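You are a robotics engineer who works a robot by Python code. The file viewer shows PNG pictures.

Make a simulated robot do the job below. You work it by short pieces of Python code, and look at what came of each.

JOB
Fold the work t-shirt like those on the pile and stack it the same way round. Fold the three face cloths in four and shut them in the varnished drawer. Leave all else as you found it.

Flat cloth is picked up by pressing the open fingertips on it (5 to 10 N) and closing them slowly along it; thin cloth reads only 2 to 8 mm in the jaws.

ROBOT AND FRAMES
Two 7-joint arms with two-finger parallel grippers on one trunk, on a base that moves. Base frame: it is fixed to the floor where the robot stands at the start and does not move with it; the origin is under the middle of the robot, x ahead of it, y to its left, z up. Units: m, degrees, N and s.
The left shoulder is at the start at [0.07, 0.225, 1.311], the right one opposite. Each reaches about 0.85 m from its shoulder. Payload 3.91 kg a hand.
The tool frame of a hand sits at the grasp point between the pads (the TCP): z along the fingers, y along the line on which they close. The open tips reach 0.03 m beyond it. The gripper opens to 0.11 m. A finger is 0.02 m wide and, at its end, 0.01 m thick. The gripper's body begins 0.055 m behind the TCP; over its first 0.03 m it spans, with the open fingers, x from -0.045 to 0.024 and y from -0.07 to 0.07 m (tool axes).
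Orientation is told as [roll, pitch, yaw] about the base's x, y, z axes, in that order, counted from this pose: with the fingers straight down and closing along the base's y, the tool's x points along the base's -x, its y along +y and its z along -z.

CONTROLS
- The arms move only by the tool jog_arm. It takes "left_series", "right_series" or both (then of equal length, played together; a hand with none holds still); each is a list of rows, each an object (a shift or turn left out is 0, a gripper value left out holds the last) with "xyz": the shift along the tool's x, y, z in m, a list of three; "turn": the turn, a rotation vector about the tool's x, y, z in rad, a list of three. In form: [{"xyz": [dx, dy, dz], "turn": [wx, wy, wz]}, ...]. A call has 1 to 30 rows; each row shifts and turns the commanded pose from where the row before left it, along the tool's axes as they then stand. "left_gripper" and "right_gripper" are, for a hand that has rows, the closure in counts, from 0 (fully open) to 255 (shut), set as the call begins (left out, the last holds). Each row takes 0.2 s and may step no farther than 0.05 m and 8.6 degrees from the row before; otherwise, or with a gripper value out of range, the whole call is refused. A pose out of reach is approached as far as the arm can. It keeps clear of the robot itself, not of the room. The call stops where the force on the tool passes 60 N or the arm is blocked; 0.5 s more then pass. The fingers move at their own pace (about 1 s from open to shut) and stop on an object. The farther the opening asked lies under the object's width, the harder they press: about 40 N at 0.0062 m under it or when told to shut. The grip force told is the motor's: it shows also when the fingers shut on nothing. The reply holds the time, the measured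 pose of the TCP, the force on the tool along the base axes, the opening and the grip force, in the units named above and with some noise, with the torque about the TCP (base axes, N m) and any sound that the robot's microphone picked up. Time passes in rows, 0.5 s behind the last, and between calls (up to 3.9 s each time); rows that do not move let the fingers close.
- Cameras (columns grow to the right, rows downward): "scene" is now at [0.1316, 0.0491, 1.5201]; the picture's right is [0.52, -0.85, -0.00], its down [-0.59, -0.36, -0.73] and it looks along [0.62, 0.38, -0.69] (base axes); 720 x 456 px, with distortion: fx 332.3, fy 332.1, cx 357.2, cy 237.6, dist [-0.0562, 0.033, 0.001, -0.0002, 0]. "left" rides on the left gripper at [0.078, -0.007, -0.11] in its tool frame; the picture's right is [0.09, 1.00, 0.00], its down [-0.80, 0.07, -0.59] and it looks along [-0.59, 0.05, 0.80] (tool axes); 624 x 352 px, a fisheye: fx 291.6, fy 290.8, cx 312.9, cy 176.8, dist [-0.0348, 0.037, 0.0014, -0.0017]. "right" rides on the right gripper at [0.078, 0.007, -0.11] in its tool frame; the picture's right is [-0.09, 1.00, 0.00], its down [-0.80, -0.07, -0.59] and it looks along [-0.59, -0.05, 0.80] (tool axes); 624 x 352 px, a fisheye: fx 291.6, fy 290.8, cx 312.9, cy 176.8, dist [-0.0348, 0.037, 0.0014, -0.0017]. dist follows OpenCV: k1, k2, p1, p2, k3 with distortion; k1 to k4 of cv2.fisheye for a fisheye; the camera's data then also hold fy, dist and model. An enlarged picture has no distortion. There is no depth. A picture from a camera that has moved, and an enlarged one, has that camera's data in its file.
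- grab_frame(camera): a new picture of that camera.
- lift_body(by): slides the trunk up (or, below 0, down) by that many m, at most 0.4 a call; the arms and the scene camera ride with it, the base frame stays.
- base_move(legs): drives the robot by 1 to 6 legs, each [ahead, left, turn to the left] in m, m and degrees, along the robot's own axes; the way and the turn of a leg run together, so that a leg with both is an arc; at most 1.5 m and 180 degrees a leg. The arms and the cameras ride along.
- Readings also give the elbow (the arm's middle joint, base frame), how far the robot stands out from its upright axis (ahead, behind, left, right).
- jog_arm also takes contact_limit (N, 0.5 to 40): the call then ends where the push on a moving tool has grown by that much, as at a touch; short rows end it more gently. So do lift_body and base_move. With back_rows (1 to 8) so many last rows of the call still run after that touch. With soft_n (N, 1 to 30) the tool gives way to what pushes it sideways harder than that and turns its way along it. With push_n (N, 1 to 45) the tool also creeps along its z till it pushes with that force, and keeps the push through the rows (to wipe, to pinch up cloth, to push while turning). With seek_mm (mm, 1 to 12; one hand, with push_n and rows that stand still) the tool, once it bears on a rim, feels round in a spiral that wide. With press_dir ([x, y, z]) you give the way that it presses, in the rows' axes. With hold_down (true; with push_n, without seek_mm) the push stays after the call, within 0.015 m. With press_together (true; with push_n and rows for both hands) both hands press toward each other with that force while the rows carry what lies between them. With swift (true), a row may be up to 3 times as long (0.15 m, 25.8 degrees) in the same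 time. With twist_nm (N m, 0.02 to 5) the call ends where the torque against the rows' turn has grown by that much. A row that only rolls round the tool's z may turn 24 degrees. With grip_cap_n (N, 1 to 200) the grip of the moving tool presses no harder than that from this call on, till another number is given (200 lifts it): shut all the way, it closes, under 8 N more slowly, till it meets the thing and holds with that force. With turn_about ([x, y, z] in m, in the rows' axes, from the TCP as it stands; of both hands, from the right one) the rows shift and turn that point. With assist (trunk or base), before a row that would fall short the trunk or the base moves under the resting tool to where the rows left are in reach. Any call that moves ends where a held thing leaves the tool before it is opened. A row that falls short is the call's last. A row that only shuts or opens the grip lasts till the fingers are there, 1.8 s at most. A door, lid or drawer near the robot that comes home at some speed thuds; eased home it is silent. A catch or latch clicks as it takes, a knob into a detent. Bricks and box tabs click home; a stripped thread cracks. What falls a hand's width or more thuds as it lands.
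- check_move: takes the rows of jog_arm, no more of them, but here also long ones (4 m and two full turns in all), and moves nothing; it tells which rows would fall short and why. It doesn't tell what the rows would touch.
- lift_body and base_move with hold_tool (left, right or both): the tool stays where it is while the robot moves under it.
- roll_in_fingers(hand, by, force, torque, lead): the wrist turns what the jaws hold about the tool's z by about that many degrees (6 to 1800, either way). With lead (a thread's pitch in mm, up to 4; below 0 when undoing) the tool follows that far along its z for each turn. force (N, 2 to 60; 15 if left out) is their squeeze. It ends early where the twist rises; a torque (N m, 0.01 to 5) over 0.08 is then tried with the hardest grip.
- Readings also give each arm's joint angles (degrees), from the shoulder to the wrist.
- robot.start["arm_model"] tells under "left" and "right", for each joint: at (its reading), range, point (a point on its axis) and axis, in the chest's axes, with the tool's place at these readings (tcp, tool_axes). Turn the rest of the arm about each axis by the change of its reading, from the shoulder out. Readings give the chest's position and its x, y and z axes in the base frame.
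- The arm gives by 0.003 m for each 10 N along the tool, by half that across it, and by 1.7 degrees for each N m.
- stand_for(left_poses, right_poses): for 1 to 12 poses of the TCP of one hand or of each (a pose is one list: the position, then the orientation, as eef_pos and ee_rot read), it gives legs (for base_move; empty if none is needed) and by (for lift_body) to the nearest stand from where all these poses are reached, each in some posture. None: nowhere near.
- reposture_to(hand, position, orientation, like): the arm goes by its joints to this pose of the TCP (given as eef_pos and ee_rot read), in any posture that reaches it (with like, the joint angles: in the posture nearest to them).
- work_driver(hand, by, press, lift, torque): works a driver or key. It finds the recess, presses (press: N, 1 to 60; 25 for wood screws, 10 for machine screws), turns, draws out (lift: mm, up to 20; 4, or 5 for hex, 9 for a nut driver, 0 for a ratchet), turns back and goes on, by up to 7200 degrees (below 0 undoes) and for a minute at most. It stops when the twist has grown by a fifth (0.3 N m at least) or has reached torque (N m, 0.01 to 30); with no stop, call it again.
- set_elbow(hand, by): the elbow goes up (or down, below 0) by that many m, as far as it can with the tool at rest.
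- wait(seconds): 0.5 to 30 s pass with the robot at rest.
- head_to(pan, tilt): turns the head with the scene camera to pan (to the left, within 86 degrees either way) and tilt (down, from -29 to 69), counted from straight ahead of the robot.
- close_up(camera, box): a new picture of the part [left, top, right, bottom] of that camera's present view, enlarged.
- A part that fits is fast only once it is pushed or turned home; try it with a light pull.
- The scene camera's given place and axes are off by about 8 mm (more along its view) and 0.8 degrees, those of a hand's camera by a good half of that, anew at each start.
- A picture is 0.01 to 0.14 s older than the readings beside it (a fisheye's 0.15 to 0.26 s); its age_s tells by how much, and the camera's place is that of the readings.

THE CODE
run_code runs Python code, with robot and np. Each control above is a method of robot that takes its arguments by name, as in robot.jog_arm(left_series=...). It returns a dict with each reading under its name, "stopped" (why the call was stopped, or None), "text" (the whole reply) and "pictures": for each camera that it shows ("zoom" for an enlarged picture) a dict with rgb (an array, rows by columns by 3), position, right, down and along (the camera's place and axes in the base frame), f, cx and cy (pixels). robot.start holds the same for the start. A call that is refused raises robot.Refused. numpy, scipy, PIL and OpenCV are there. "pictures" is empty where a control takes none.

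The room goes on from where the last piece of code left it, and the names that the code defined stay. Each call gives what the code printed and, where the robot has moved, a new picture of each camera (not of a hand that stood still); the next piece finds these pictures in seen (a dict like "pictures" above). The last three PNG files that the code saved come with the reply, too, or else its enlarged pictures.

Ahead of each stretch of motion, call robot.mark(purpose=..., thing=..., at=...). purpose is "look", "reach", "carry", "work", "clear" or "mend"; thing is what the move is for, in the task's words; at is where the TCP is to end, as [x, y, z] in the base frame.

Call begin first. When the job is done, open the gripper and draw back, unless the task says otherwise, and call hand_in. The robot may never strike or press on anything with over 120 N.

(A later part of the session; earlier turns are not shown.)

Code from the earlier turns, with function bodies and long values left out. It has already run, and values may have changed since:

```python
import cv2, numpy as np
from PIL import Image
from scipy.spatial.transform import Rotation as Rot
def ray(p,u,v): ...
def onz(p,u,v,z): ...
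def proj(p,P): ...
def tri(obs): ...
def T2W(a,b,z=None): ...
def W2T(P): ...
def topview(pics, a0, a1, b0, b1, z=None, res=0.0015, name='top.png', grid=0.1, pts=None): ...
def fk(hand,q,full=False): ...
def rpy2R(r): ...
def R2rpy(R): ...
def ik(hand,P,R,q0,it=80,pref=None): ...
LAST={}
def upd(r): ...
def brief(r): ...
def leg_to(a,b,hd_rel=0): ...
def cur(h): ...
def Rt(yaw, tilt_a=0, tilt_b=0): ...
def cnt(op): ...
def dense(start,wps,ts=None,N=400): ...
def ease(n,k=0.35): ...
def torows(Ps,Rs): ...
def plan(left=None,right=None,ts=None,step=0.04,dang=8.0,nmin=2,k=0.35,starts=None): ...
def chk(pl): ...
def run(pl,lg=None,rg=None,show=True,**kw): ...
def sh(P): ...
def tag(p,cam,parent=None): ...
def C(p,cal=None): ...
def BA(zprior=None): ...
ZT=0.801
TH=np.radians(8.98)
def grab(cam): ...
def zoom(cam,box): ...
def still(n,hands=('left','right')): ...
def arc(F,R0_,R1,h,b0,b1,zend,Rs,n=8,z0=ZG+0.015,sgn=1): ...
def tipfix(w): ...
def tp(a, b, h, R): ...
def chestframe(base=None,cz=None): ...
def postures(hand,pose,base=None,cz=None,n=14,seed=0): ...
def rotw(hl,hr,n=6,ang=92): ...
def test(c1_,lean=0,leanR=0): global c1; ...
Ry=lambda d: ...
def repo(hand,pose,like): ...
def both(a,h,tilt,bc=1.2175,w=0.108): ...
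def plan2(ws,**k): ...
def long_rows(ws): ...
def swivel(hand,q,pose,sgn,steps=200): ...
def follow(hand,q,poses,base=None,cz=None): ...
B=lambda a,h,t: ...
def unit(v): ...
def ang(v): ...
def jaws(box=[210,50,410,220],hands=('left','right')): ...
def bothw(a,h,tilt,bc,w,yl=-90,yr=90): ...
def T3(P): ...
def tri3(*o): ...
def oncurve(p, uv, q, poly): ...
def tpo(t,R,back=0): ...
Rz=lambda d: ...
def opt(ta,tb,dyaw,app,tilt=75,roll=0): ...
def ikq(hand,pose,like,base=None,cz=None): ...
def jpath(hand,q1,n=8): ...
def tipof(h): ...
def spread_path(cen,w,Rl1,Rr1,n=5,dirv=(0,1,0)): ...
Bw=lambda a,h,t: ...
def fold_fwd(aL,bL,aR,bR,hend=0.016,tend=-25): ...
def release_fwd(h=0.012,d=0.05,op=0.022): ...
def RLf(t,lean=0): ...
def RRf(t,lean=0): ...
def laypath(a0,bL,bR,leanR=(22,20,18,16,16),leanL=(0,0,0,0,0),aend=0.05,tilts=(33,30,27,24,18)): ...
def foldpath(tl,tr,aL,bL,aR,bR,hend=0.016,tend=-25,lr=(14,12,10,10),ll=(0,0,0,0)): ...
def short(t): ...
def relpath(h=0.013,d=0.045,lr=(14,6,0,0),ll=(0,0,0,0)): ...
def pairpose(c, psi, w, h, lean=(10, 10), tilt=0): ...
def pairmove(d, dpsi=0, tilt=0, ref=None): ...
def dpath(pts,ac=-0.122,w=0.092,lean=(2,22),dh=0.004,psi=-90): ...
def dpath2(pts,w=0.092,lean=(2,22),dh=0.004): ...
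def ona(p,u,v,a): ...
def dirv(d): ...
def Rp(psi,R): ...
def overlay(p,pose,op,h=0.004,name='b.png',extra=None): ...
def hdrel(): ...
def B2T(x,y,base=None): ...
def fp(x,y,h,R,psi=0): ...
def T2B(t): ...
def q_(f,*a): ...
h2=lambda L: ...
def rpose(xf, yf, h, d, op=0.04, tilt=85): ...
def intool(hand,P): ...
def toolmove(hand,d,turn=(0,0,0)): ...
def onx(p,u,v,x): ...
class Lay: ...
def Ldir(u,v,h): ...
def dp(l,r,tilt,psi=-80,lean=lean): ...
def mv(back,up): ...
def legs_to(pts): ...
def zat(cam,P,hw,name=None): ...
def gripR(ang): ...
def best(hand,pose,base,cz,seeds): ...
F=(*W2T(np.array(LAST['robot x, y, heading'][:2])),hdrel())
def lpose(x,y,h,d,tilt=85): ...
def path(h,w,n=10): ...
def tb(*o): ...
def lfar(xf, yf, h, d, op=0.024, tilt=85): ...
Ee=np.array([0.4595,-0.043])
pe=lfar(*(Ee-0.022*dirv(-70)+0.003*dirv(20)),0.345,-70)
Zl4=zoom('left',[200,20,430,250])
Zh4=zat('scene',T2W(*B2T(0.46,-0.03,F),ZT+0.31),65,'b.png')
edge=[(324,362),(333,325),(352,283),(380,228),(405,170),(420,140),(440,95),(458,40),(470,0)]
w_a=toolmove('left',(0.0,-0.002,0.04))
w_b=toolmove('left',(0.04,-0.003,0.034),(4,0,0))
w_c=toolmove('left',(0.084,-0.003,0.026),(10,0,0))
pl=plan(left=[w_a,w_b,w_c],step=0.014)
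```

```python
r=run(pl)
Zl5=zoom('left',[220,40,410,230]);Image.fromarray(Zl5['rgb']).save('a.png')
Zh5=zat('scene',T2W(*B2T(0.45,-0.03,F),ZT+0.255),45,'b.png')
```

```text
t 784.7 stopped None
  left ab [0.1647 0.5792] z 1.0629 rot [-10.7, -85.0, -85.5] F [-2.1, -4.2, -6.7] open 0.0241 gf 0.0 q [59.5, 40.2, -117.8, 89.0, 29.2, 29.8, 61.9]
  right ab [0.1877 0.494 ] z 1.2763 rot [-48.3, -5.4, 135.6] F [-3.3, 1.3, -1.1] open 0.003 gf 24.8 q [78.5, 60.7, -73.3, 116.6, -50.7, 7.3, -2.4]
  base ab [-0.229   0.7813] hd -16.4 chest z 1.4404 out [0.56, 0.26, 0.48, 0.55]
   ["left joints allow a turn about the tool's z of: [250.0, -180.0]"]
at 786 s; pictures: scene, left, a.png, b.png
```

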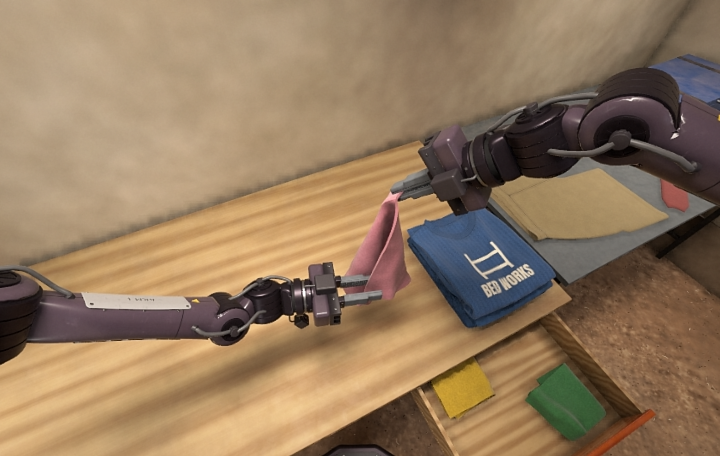

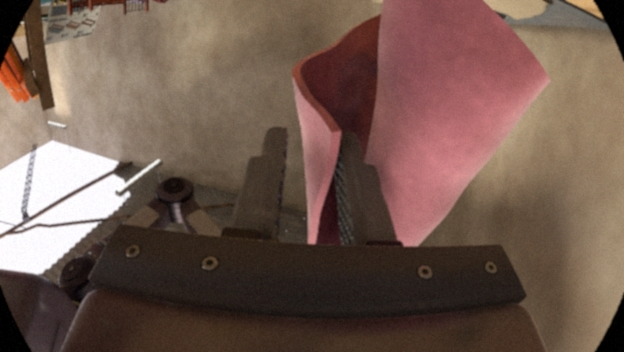

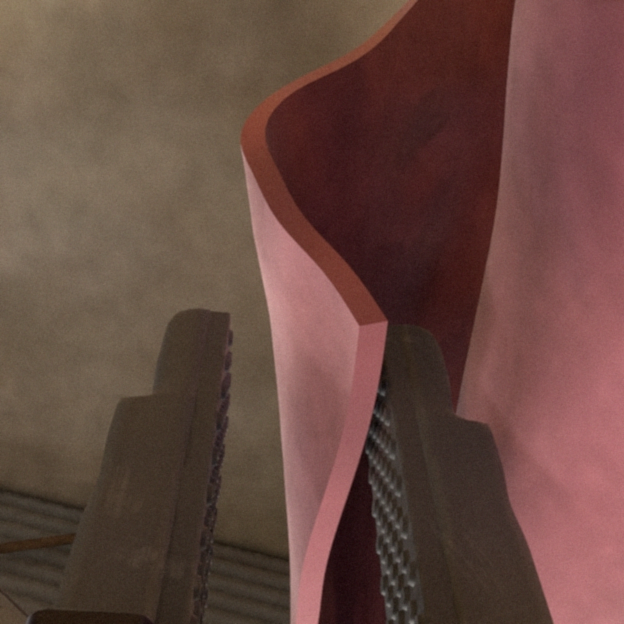

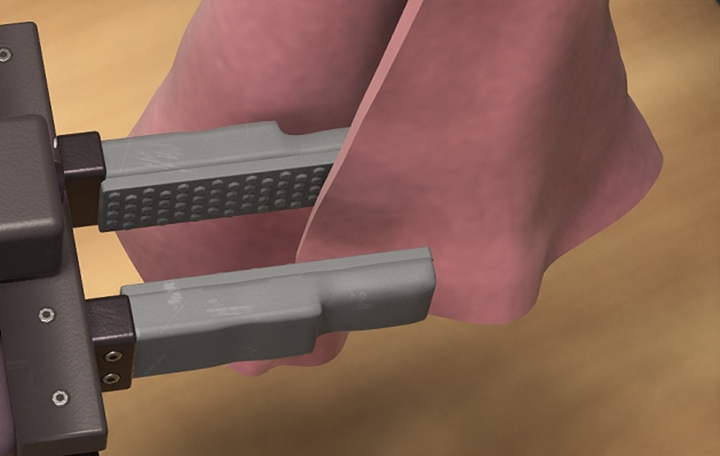

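```python
edge=[(290,285),(296,262),(312,215),(345,140),(380,65),(410,0)]
for uv in[(373,322),(366,380),(345,470),(318,560)]:
    P_=oncurve(Zl5,uv,Zh5,edge);print(uv,intool('left',P_))
print('fingertip check',intool('left',tri([(Zl5,226,313),(Zh5,433,312)])[0]))
```

```text
[0.1724 0.574  0.242 ] err 0.0001
(373, 322) [ 0.0194  0.0091 -0.0253]
   [0.1726 0.5716 0.2526] err 0.0001
(366, 380) [ 0.0086  0.0097 -0.024 ]
   [0.171  0.5689 0.2711] err 0.0001
(345, 470) [-0.01    0.0086 -0.0225]
   [0.1683 0.5659 0.2937] err 0.0
(318, 560) [-0.0328  0.0064 -0.0208]
fingertip check [ 0.0072 -0.0163  0.0003]
at 786 s; pictures: none, as the robot has not moved
```

```python
pl={'left_series':[dict(xyz=[0.001,0.001,-0.001]),dict(xyz=[0.001,0.002,-0.001]),dict(xyz=[0,0.002,-0.001]),dict(xyz=[0,0.001,0]),dict(xyz=[0,0,0])]}
r=run(pl,lg=255,grip_cap_n=25)
Zl6=zoom('left',[220,40,410,230]);Image.fromarray(Zl6['rgb']).save('a.png')
Zh6=zat('scene',T2W(*B2T(0.45,-0.03,F),ZT+0.255),45,'b.png')
Y=Lay(0.47,-0.04,15);print(vars(Y))
```

```text
t 787.1 stopped None
  left ab [0.1715 0.5806] z 1.0611 rot [-12.4, -84.9, -83.8] F [-1.7, -1.8, -5.6] open 0.0033 gf 20.9 q [59.4, 40.2, -117.3, 87.8, 29.0, 30.7, 62.6]
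  right ab [0.1876 0.494 ] z 1.2762 rot [-48.3, -5.4, 135.6] F [-3.3, 1.4, -1.2] open 0.003 gf 24.6 q [78.5, 60.7, -73.3, 116.6, -50.7, 7.3, -2.4]
  base ab [-0.229   0.7813] hd -16.4 chest z 1.4403 out [0.56, 0.26, 0.48, 0.55]
   ["left joints allow a turn about the tool's z of: [250.0, -180.0]"]
{'o': array([0.1784, 0.5437]), 'psi': np.float64(-10.379999999999999)}
at 788 s; pictures: scene, left, a.png, b.png
```

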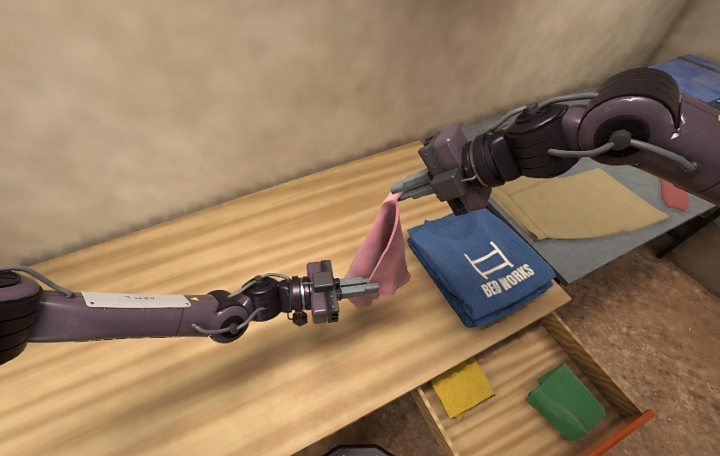

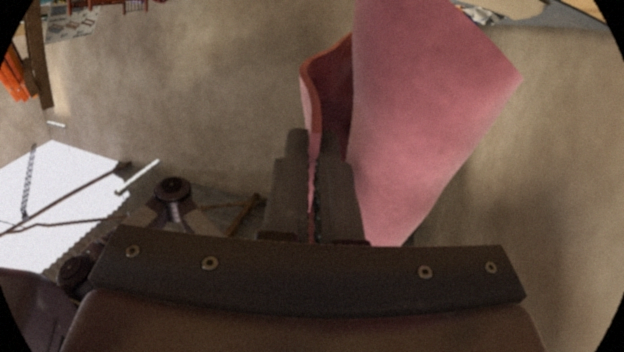

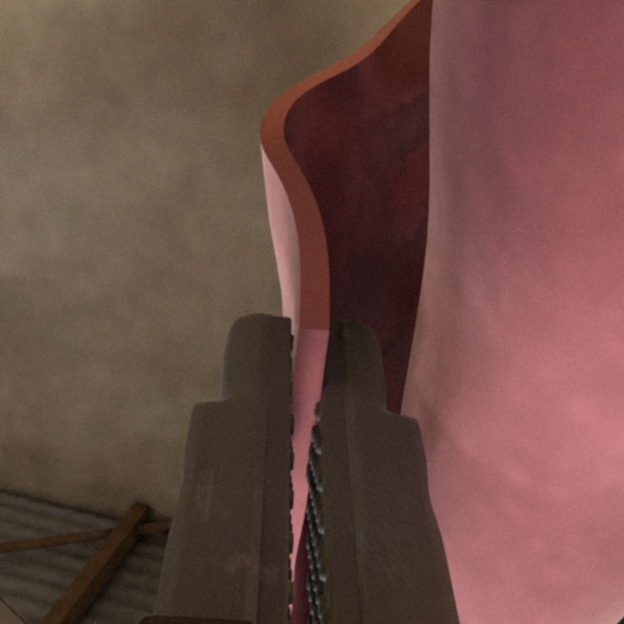

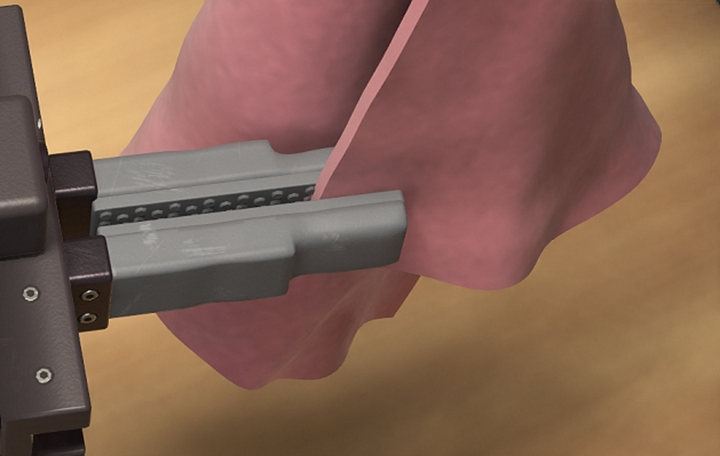

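```python
cen=np.r_[Y.pt(0.11,0),0.425]
ws=spread_path(cen,0.23,Rp(Y.psi,RLf(42)),Rp(Y.psi,RRf(42)),dirv=(*dirv(Y.psi+90),0))
pl=plan2(ws,step=0.03,dang=7);chk(pl)
print(follow('left',LAST['left_joint angles'],[w[0] for w in ws]));print(follow('right',LAST['right_joint angles'],[w[1] for w in ws]))
for w in ws: print([T2B(T3(P_+R_[:,2]*0.03)).round(3) for P_,R_ in w])
```

```text
19 rows: every row is in reach
(array([ 115.9603,   20.3903, -114.1322,  112.4053,  -78.523 ,  -23.6001,
        106.154 ]), np.float64(1.7554167342883506e-16), np.float64(4.3894110170539095e-14))
(array([ 82.3733,  46.8999, -77.9424, 107.6624, -64.4674, -30.9585,
        34.9137]), np.float64(3.260541871072589e-16), np.float64(2.891120401572408e-14))
[array([ 0.468, -0.006,  0.282]), array([ 0.532, -0.079,  0.458])]
[array([0.485, 0.025, 0.312]), array([ 0.553, -0.094,  0.456])]
[array([0.503, 0.053, 0.345]), array([ 0.573, -0.107,  0.45 ])]
[array([0.524, 0.079, 0.382]), array([ 0.591, -0.117,  0.44 ])]
[array([0.546, 0.1  , 0.425]), array([ 0.606, -0.123,  0.425])]
at 788 s; pictures: scene
```

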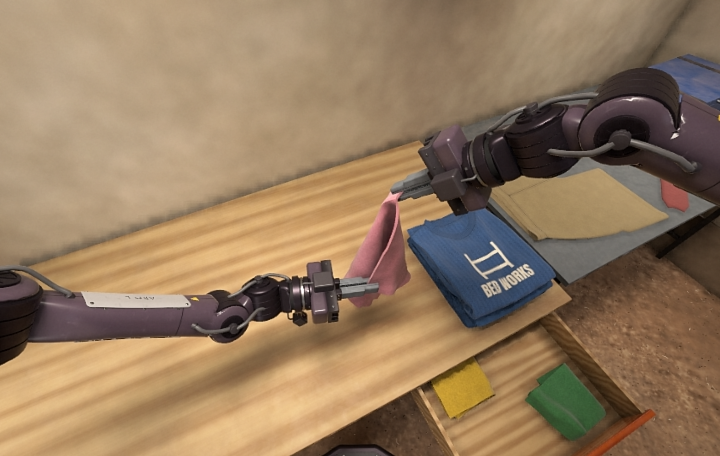

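```python
robot.mark(purpose='work',thing='pink face cloth',at=((ws[-1][0][0]+ws[-1][1][0])/2).round(3).tolist())
r=run(pl)
Zh7=zat('scene',T2W(*cen[:2],ZT+0.3),130,'a.png')
jaws()
```

```text
t 792.7 stopped None
  left ab [0.2858 0.6413] z 1.2483 rot [42.1, -0.1, -91.2] F [2.0, -3.2, -3.3] open 0.003 gf 24.7 q [119.8, 18.4, -117.5, 114.1, -76.2, -21.4, 109.1]
  right ab [0.246 0.414] z 1.2484 rot [-42.1, 0.0, 88.6] F [-3.7, 0.5, 2.6] open 0.003 gf 24.2 q [82.9, 47.7, -78.3, 108.9, -64.5, -31.0, 35.6]
  base ab [-0.229   0.7813] hd -16.4 chest z 1.4401 out [0.62, 0.26, 0.37, 0.51]
   ["left joints allow a turn about the tool's z of: [290.0, -60.0]", "right joints allow a turn about the tool's z of: [150.0, -220.0]"]
at 794 s; pictures: scene, right, left, a.png, b.png
```

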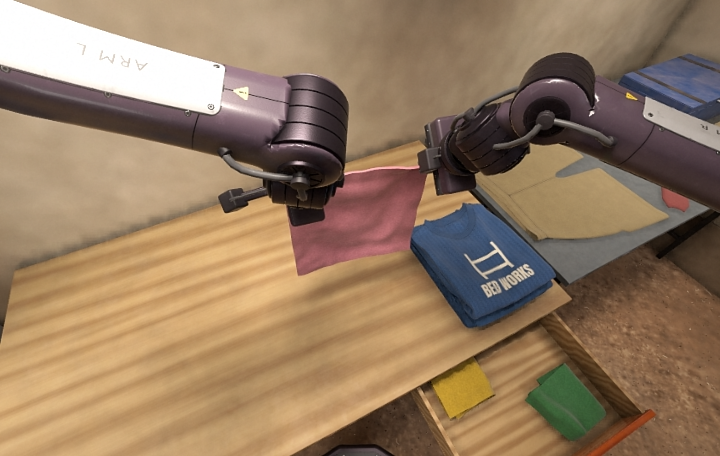

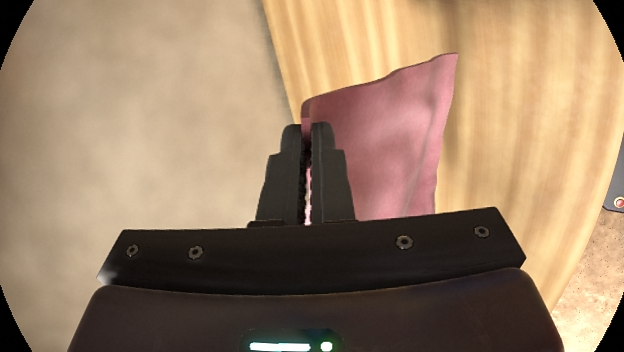

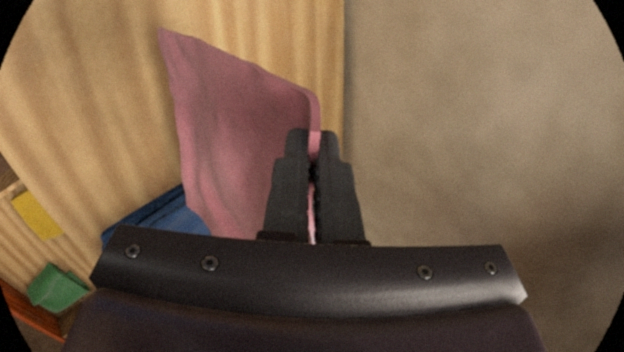

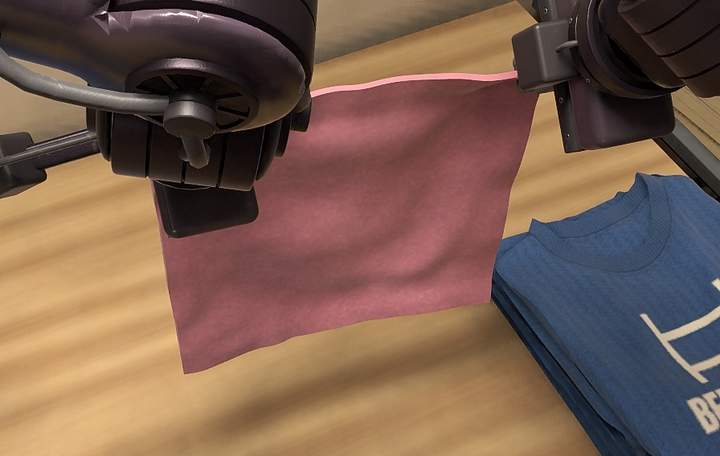

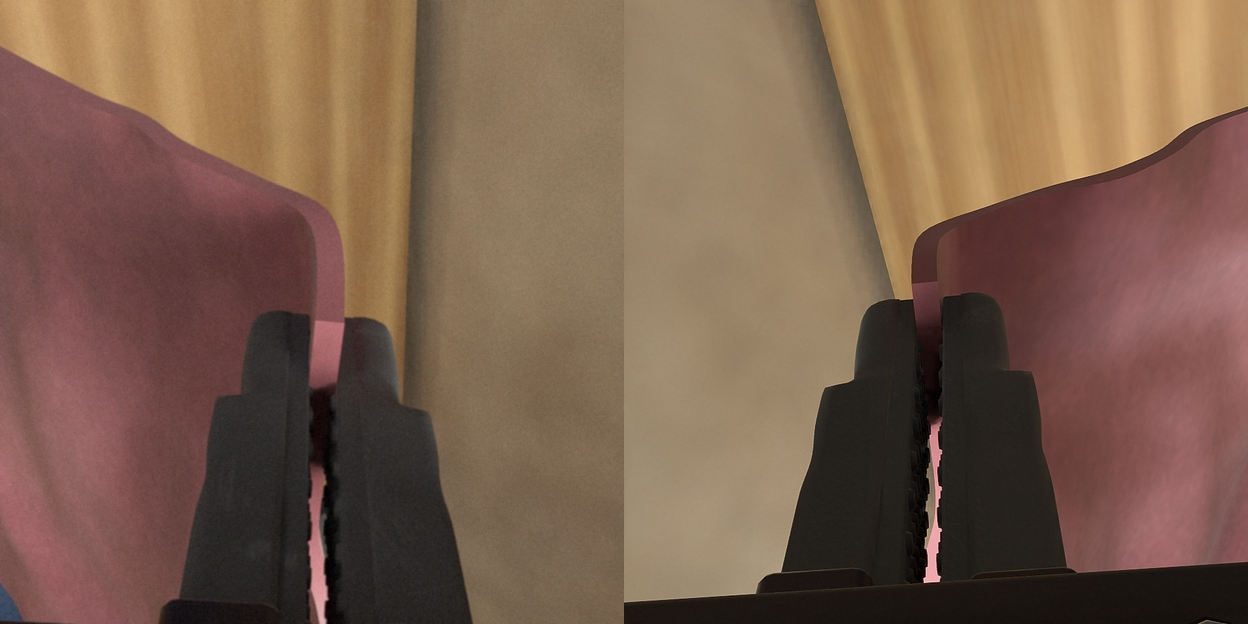

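```python
Hl=grab('left');Hr=grab('right')
cl=tri([(Zh7,185,374),(Hl,160,27)]);cr=tri([(Zh7,491,302),(Hr,458,53)])
print(Y.uv(T3(cl[0])),cl[1],Y.uv(T3(cr[0])),cr[1],np.linalg.norm(cl[0]-cr[0]))
print(Y.uv(tipof('left')),Y.uv(tipof('right')))
lay=Y.lay(w=0.116,duL=0,dhL=0)
print([T3(w[1][0]+w[1][1][:,2]*0.03).round(3) for w in lay])
```

```text
[0.0968 0.1543 0.1797] [0.0006593389129524407, 0.0006593389129522348] [ 0.1038 -0.1213  0.1672] [0.0007294675937273412, 0.0007294675937270053] 0.27590728713368423
[0.1081 0.1153 0.425 ] [ 0.11   -0.1155  0.4251]
[array([0.28 , 0.407, 0.275]), array([0.241, 0.414, 0.245]), array([0.172, 0.427, 0.19 ]), array([0.089, 0.442, 0.12 ]), array([0.025, 0.454, 0.105])]
at 795 s; pictures: none, as the robot has not moved
```

```python
lay=Y.lay(w=0.116,duL=0,dhL=-0.01)
robot.mark(purpose='work',thing='pink face cloth',at=((lay[-1][0][0]+lay[-1][1][0])/2).round(3).tolist())
brief(robot.lift_body(by=-0.13))
pl=plan2(lay,step=0.025);chk(pl)
```

```text
t 796.8 stopped None
  left ab [0.286  0.6419] z 1.1192 rot [42.1, -0.1, -91.2] F [1.7, -1.8, -3.7] open 0.003 gf 24.0 q [119.9, 18.5, -117.6, 114.0, -76.0, -21.3, 109.0]
  right ab [0.2461 0.4154] z 1.1197 rot [-42.1, 0.0, 88.6] F [-2.6, 0.9, 1.9] open 0.003 gf 24.9 q [84.0, 47.5, -79.5, 108.8, -64.1, -30.6, 36.1]
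  base ab [-0.229   0.7813] hd -16.4 chest z 1.3104 out [0.62, 0.26, 0.37, 0.5]
19 rows: every row is in reach
at 797 s; pictures: scene, right, left
```

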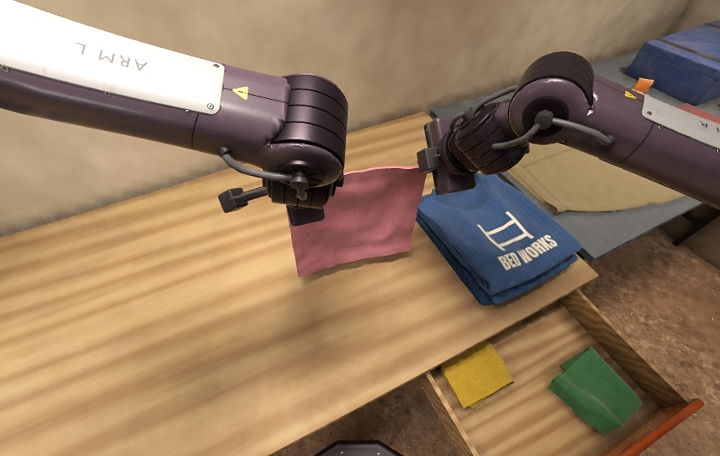

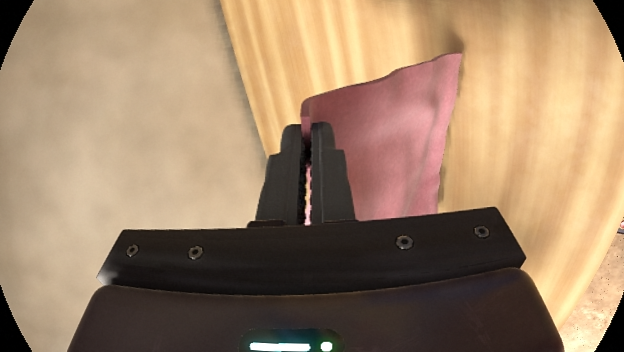

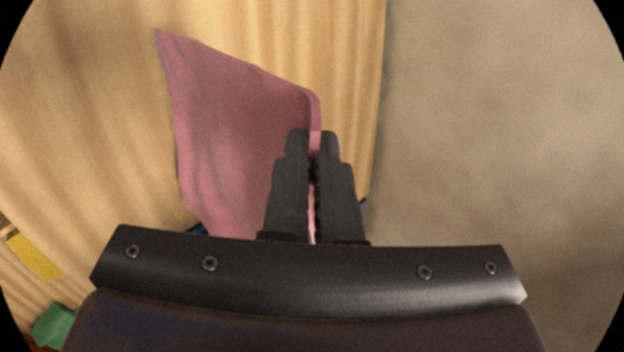

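```python
r=run(pl)
Sl=grab('scene');Zs8=zat('scene',T2W(*Y.pt(0,0),ZT+0.02),120,'a.png')
Hl=grab('left');Hr=grab('right')
jaws(box=[150,0,470,300])
```

```text
t 802.3 stopped None
  left ab [0.0597 0.6825] z 0.9238 rot [16.2, 0.2, -91.7] F [0.6, -1.5, -1.1] open 0.003 gf 24.2 q [96.1, 1.5, -122.9, 122.1, -70.1, -23.4, 134.0]
  right ab [0.016  0.4547] z 0.9342 rot [-15.8, 0.1, 88.4] F [0.1, 0.9, 0.7] open 0.003 gf 24.4 q [65.9, 62.7, -91.3, 129.5, -66.7, -34.7, 43.7]
  base ab [-0.229   0.7813] hd -16.4 chest z 1.3078 out [0.44, 0.26, 0.29, 0.55]
   ["left joints allow a turn about the tool's z of: [180.0, -40.0]", "right joints allow a turn about the tool's z of: [130.0, -220.0]"]
at 802 s; pictures: scene, right, left, a.png, b.png
```

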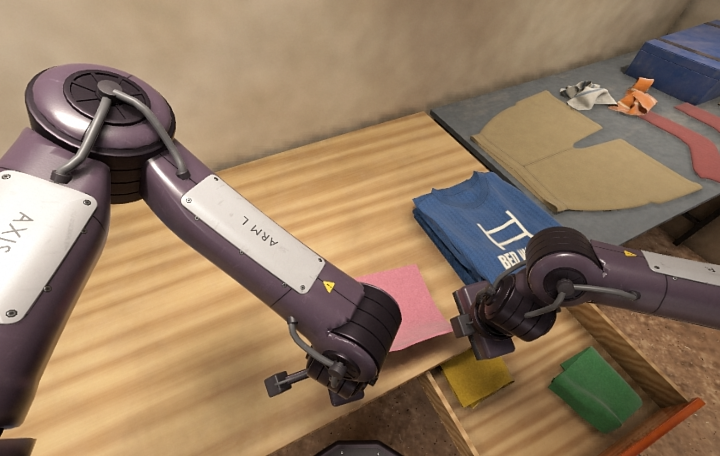

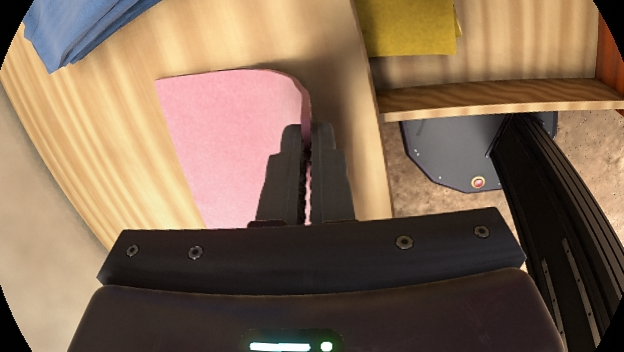

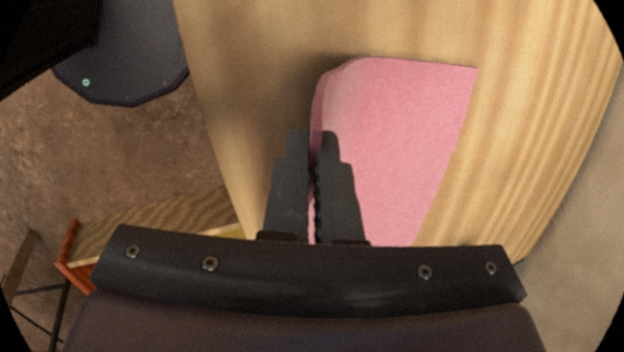

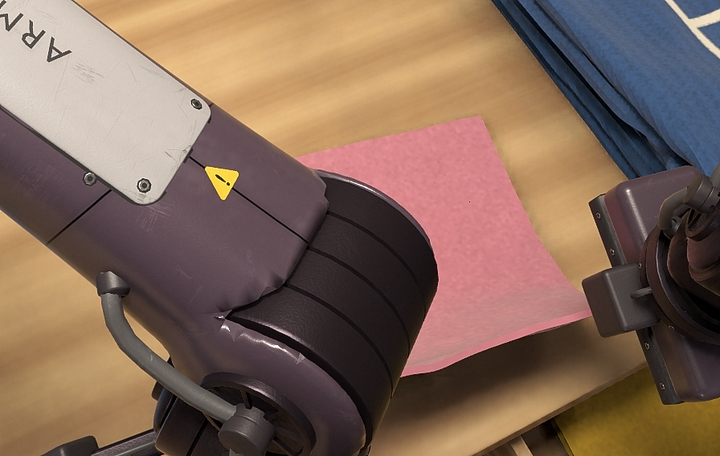

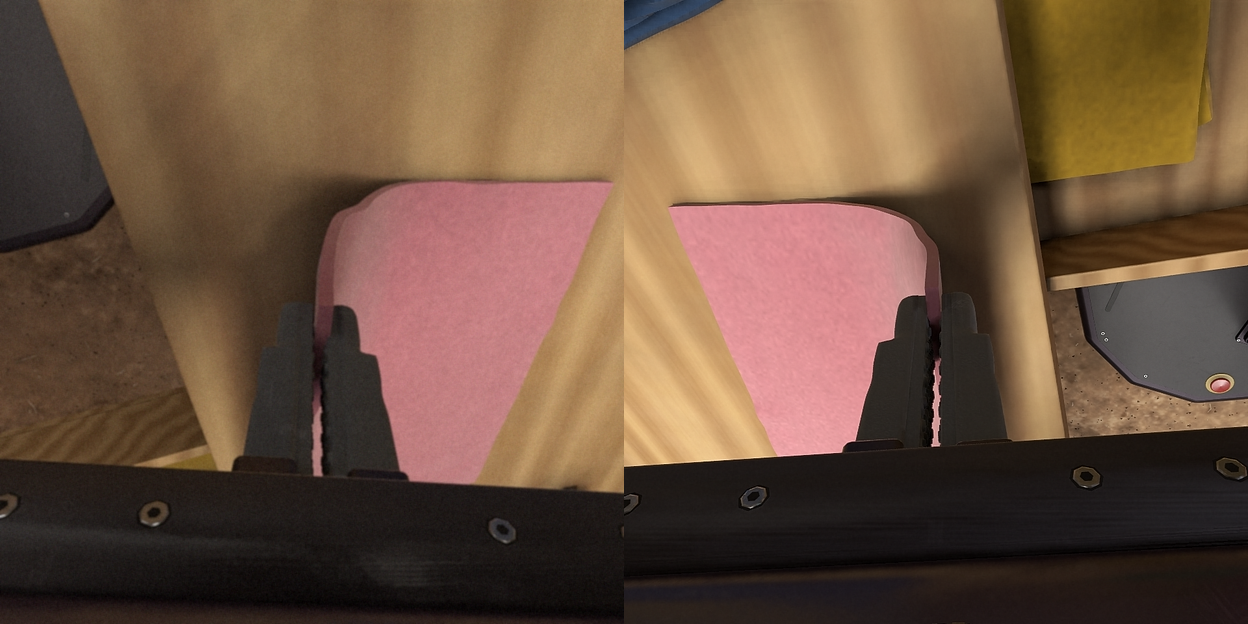

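```python
Zfl=zoom('left',[330,20,530,200]);Zfr=zoom('right',[110,20,310,200])
Image.fromarray(np.hstack([Zfl['rgb'],Zfr['rgb']])).save('a.png')
for nm,p_,uv in[('L',Hl,(478,68)),('L2',Hl,(415,243)),('Lside',Hl,(380,57)),('R',Hr,(156,79)),('R2',Hr,(205,227)),('Rside',Hr,(250,69)),('Rs',Zs8,(481,116)),('far edge s',Zs8,(302,157))]:
    print(nm,Y.uv(T3(onz(p_,*uv,ZT+0.004))).round(4))
print(Y.uv(tipof('left')),Y.uv(tipof('right')))
```

```text
L [0.0776 0.1455 0.004 ]
L2 [ 0.0837 -0.1315  0.004 ]
Lside [-0.0485  0.1424  0.004 ]
R [ 0.0758 -0.1327  0.004 ]
R2 [0.0874 0.105  0.004 ]
Rside [-0.05   -0.1313  0.004 ]
Rs [ 0.0774 -0.1321  0.004 ]
far edge s [0.0797 0.0233 0.004 ]
[-0.1335  0.1151  0.094 ] [-0.1356 -0.117   0.1043]
at 802 s; pictures: a.png
```

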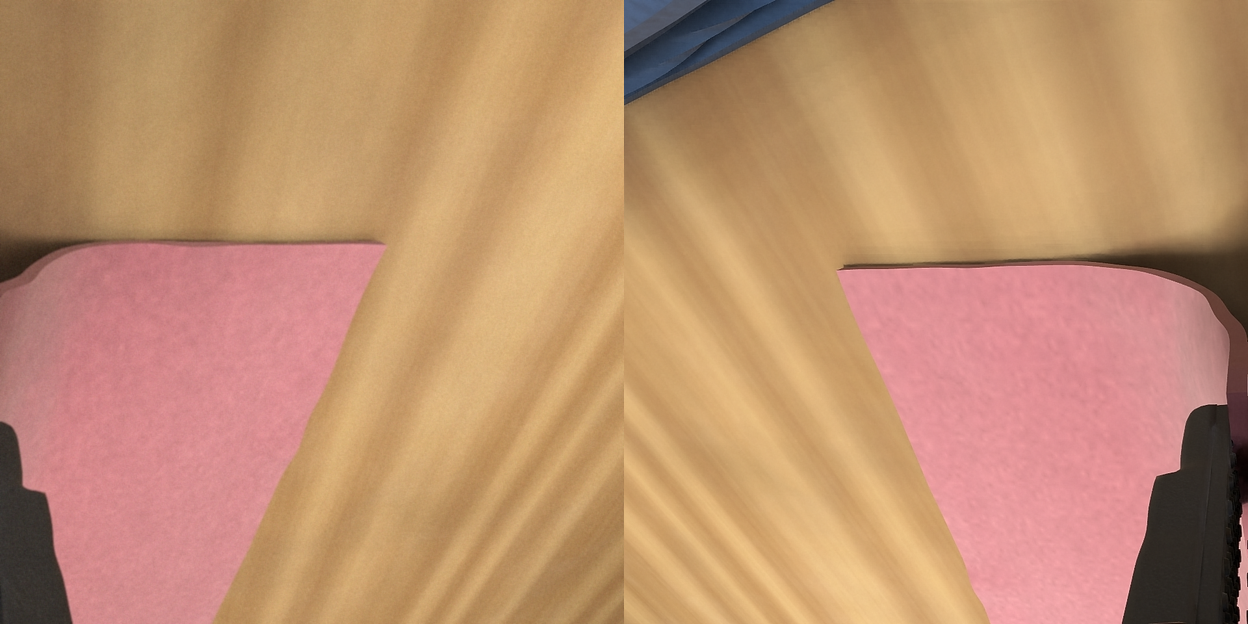

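```python
l0=Y.uv(tipof('left'));r0=Y.uv(tipof('right'))
wf=Y.fold(l0,r0,(0.046,0.124),(0.046,-0.110),hl=0.02,hr=0.02,tl=-17,tr=-17)
pl=plan2(wf,step=0.025);chk(pl)
robot.mark(purpose='work',thing='pink face cloth',at=((wf[-1][0][0]+wf[-1][1][0])/2).round(3).tolist())
r=run(pl)
Zs9=zat('scene',T2W(*Y.pt(0,0),ZT+0.02),120,'a.png')
Zfl=zoom('left',[130,20,430,220]);Zfr=zoom('right',[190,20,490,220])
Image.fromarray(np.hstack([Zfl['rgb'],Zfr['rgb']])).save('b.png')
```

```text
13 rows: every row is in reach
t 806.2 stopped None
  left ab [0.2546 0.6565] z 0.8488 rot [-17.0, -0.3, -91.3] F [-0.1, -2.0, -1.2] open 0.003 gf 24.2 q [84.8, 10.2, -127.6, 63.2, -57.5, 27.7, 72.3]
  right ab [0.2169 0.4272] z 0.8488 rot [16.9, 0.3, 88.5] F [-0.7, 0.2, -2.1] open 0.003 gf 24.6 q [74.2, -10.7, -144.2, 18.4, -71.0, 46.8, 22.4]
  base ab [-0.229   0.7813] hd -16.4 chest z 1.3108 out [0.67, 0.26, 0.34, 0.29]
   ["left joints allow a turn about the tool's z of: [260.0, -120.0]", "right joints allow a turn about the tool's z of: [150.0, -200.0]"]
at 806 s; pictures: scene, right, left, a.png, b.png
```

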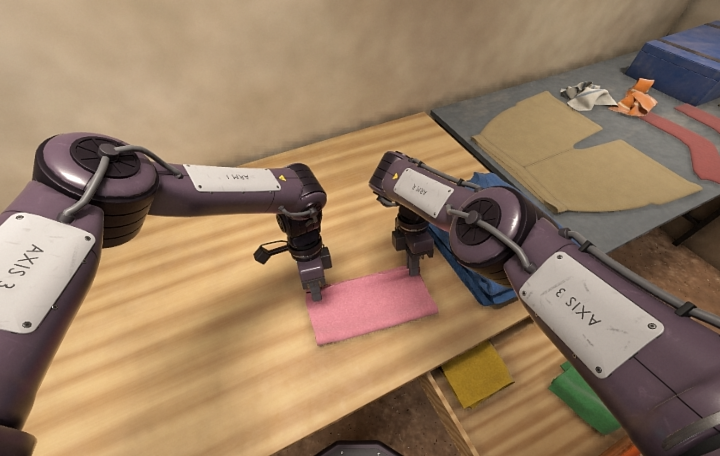

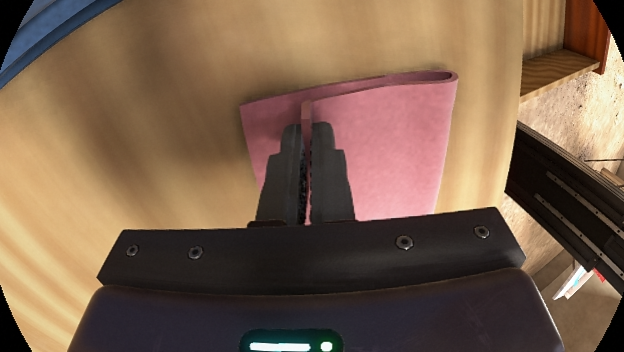

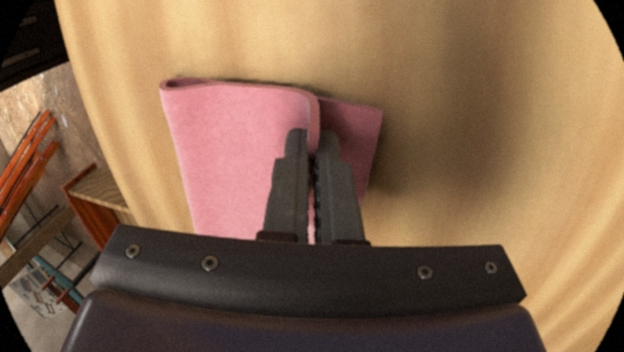

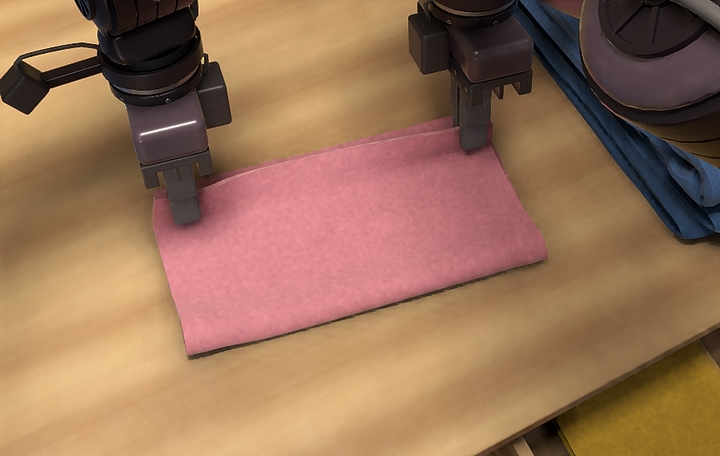

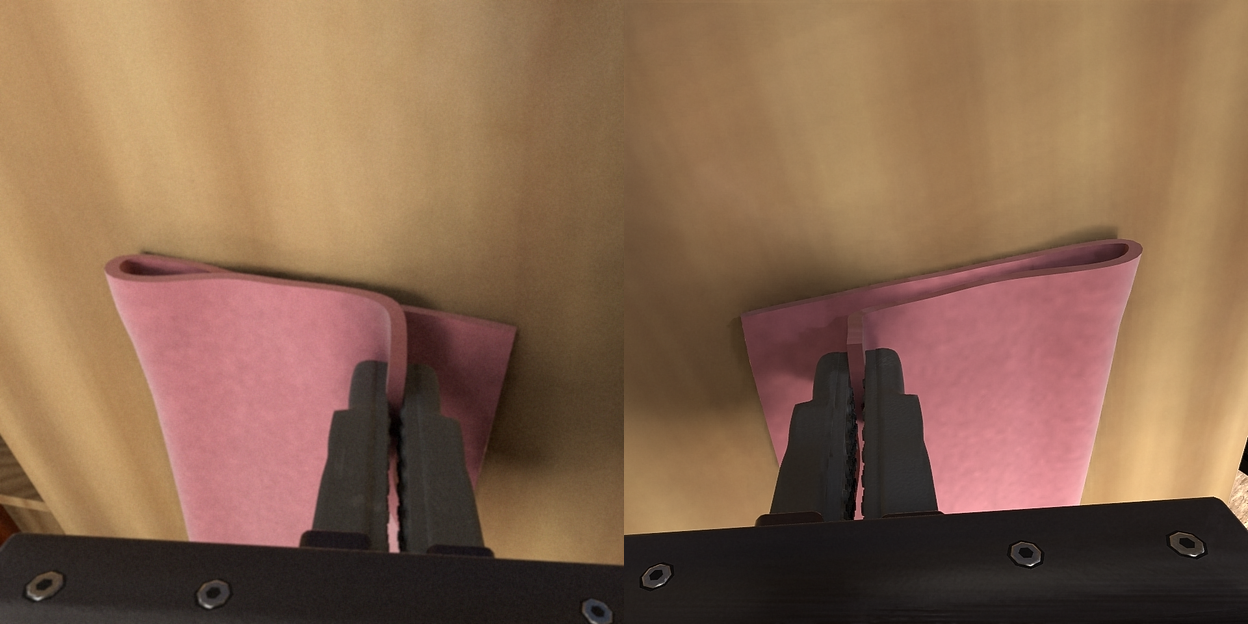

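```python
print('lower L',Y.uv(T3(onz(Zfl,517,328,ZT+0.004))),'lower R',Y.uv(T3(onz(Zfr,742-624,318,ZT+0.004))))
print('fold L',Y.uv(T3(onz(Zfl,105,268,ZT+0.01))),'fold R',Y.uv(T3(onz(Zfr,1143-624,247,ZT+0.01))))
print('top side L',Y.uv(T3(onz(Zfl,340,291,ZT+0.009))),'top side R',Y.uv(T3(onz(Zfr,920-624,298,ZT+0.009))),'lower side R',Y.uv(T3(onz(Zfr,920-624,279,ZT+0.004))))
print('scene',[Y.uv(T3(onz(Zs9,*uv,ZT+0.008))).round(3) for uv in[(189,357),(548,258),(155,230),(492,150),(452,117)]])
```

```text
lower L [0.0801 0.1438 0.004 ] lower R [ 0.0835 -0.1295  0.004 ]
fold L [-0.0687  0.1374  0.01  ] fold R [-0.0617 -0.1287  0.01  ]
top side L [0.023  0.1461 0.009 ] top side R [ 0.0251 -0.1262  0.009 ] lower side R [ 0.0229 -0.1308  0.004 ]
scene [array([-0.058,  0.146,  0.008]), array([-0.057, -0.131,  0.008]), array([0.046, 0.152, 0.008]), array([ 0.042, -0.126,  0.008]), array([ 0.081, -0.106,  0.008])]
at 806 s; pictures: none, as the robot has not moved
```

```python
wa=(Y.L(0.048,0.120,0.02,-17),Y.R(0.049,-0.114,0.02,-17))
r=run(plan2([wa]),show=False)
wb=(Y.L(0.062,0.120,0.075,-12),Y.R(0.062,-0.114,0.075,-12))
robot.mark(purpose='clear',thing='pink face cloth',at=((wb[0][0]+wb[1][0])/2).round(3).tolist())
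pl=plan2([wb],step=0.018);st=still(3);pl={k:st[k]+pl[k] for k in pl}
r=run(pl,lg=cnt(0.045),rg=cnt(0.045))
Zs10=zat('scene',T2W(*Y.pt(0,0),ZT+0.02),120,'a.png')
Zfl=zoom('left',[150,20,430,220]);Zfr=zoom('right',[190,20,470,220])
Image.fromarray(np.hstack([Zfl['rgb'],Zfr['rgb']])).save('b.png')
```

```text
t 810.4 stopped None
  left ab [0.2669 0.6493] z 0.9053 rot [-12.0, 0.3, -91.3] F [0.7, -1.7, -0.4] open 0.0455 gf 0.1 q [92.3, 13.6, -124.4, 72.1, -61.3, 23.3, 75.6]
  right ab [0.2213 0.4189] z 0.9056 rot [12.1, 0.0, 89.0] F [0.8, 0.5, -0.8] open 0.0449 gf 0.1 q [88.1, 4.9, -126.6, 47.8, -71.0, 28.3, 29.2]
  base ab [-0.229   0.7813] hd -16.4 chest z 1.3098 out [0.66, 0.26, 0.36, 0.32]
   ["left joints allow a turn about the tool's z of: [260.0, -110.0]", "right joints allow a turn about the tool's z of: [150.0, -210.0]"]
at 810 s; pictures: scene, right, left, a.png, b.png
```

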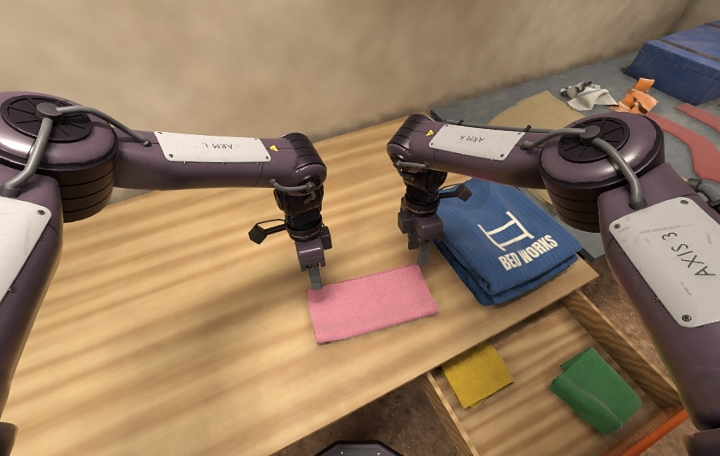

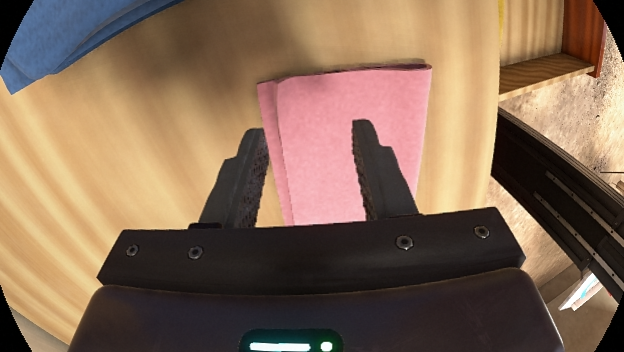

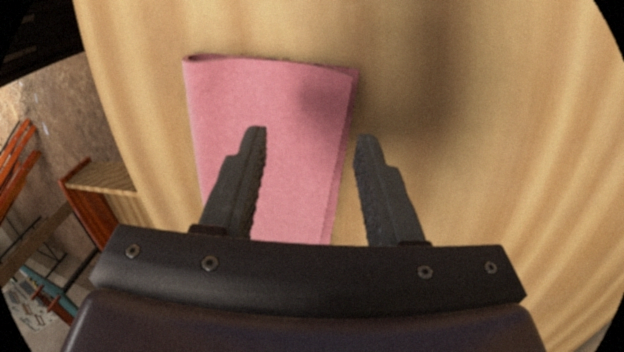

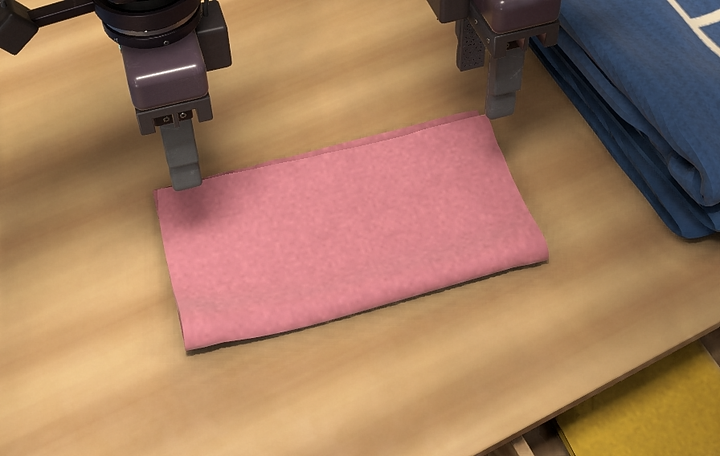

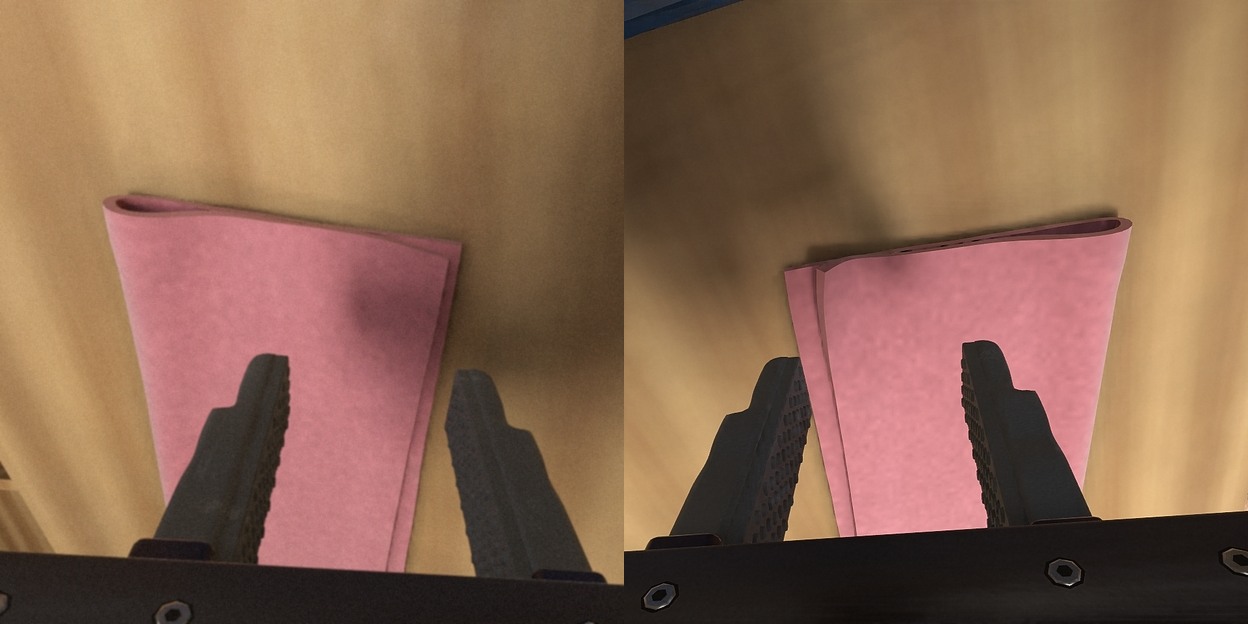

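```python
Cs=[Y.uv(T3(onz(Zfl,461,244,ZT+0.004))),Y.uv(T3(onz(Zfl,103,206,ZT+0.01))),Y.uv(T3(onz(Zfr,784-624,272,ZT+0.004))),Y.uv(T3(onz(Zfr,1132-624,224,ZT+0.01)))]
print(np.round(Cs,4))
print('top corners',Y.uv(T3(onz(Zfl,449,259,ZT+0.009))),Y.uv(T3(onz(Zfr,822-624,272,ZT+0.011))))
print('scene',[Y.uv(T3(onz(Zs10,*uv,ZT+0.008))).round(3) for uv in[(185,351),(549,260),(156,188),(480,111)]])
def midpinch(uc,vc,lean=(5,15),w=0.092,dpsi=0):
    c=Y.pt(uc,vc);ps=Y.psi-90+dpsi
    return [pairpose(Y.pt(uc+0.02,vc),ps+45,0.17,0.075,(lean[0]/2,lean[1]/2),-3),pairpose(c,ps+3,w+0.012,0.045,lean),pairpose(c,ps,w,0.014,lean)]
wp=midpinch(0.012,0.007)
pl=plan2(wp,step=0.03);chk(pl)
print(follow('left',LAST['left_joint angles'],[w[0] for w in wp]));print(follow('right',LAST['right_joint angles'],[w[1] for w in wp]))
```

```text
[[ 0.0794  0.1444  0.004 ]
 [-0.0629  0.1395  0.01  ]
 [ 0.0827 -0.1294  0.004 ]
 [-0.0611 -0.1295  0.01  ]]
top corners [0.0762 0.1397 0.009 ] [ 0.0685 -0.1294  0.011 ]
scene [array([-0.054,  0.148,  0.008]), array([-0.059, -0.131,  0.008]), array([0.081, 0.144, 0.008]), array([ 0.08 , -0.13 ,  0.008])]
17 rows: every row is in reach
(array([  88.4086,  -13.3908, -146.    ,   53.3504,  -38.997 ,   32.9489,
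          6.5127]), np.float64(0.00016027919876445527), np.float64(0.019616520612773736))
(array([  68.609 ,   24.8153, -104.7579,   96.4034,  -57.7736,  -33.8792,
        139.8157]), np.float64(7.88106850030428e-17), np.float64(1.2135006739709761e-14))
at 810 s; pictures: scene
```

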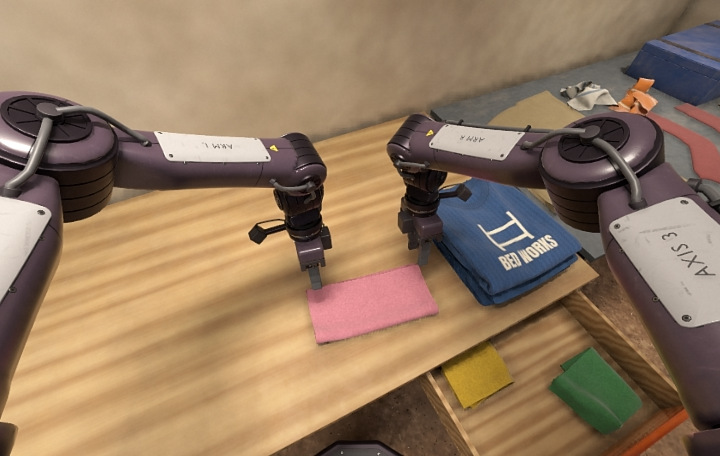

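```python
LN=(5,11)
wp=midpinch(0.009,0.012,lean=LN,w=0.09)
up=[pairpose(Y.pt(0.009,0.012),Y.psi-90,0.09,0.1,LN),pairpose(Y.pt(-0.02,0.012),Y.psi-88,0.09,0.19,LN)]
print(short(robot.check_move(**long_rows(wp+up))['text']))
pl=plan2(wp,step=0.03);chk(pl)
```

```text
every row is in reach
17 rows: every row is in reach
at 810 s; pictures: scene
```

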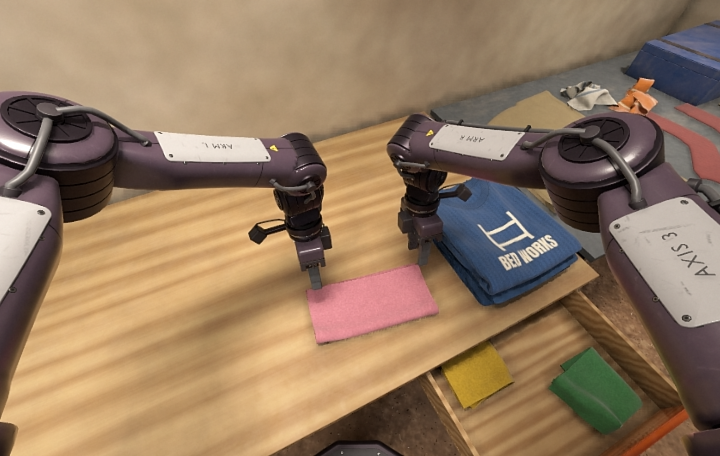

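```python
robot.mark(purpose='reach',thing='pink face cloth middle line',at=((wp[-1][0][0]+wp[-1][1][0])/2).round(3).tolist())
r=run(pl,lg=cnt(0.064),rg=cnt(0.064),show=False)
r=run(still(5),push_n=8)
print(Y.uv(tipof('left')),Y.uv(tipof('right')))
jaws(box=[120,20,510,240])
```

```text
t 816.2 stopped None
  left ab [0.2362 0.545 ] z 0.8364 rot [-0.1, -5.1, 178.5] F [-0.3, 0.4, 10.0] open 0.0634 gf 0.1 q [80.1, -8.5, -127.2, 47.0, -57.2, 20.3, -11.7]
  right ab [0.1414 0.5635] z 0.8396 rot [0.2, -10.8, -1.8] F [-1.4, 2.1, 3.1] open 0.0637 gf 0.1 q [69.6, 21.8, -105.1, 92.6, -60.6, -28.7, 141.6]
  base ab [-0.229   0.7813] hd -16.4 chest z 1.3099 out [0.63, 0.26, 0.29, 0.39]
   ["left joints allow a turn about the tool's z of: [40.0, -260.0]", "right joints allow a turn about the tool's z of: [150.0, -160.0]"]
[0.0539 0.0117 0.0055] [-0.0344  0.0129  0.0091]
at 816 s; pictures: scene, right, left, b.png
```

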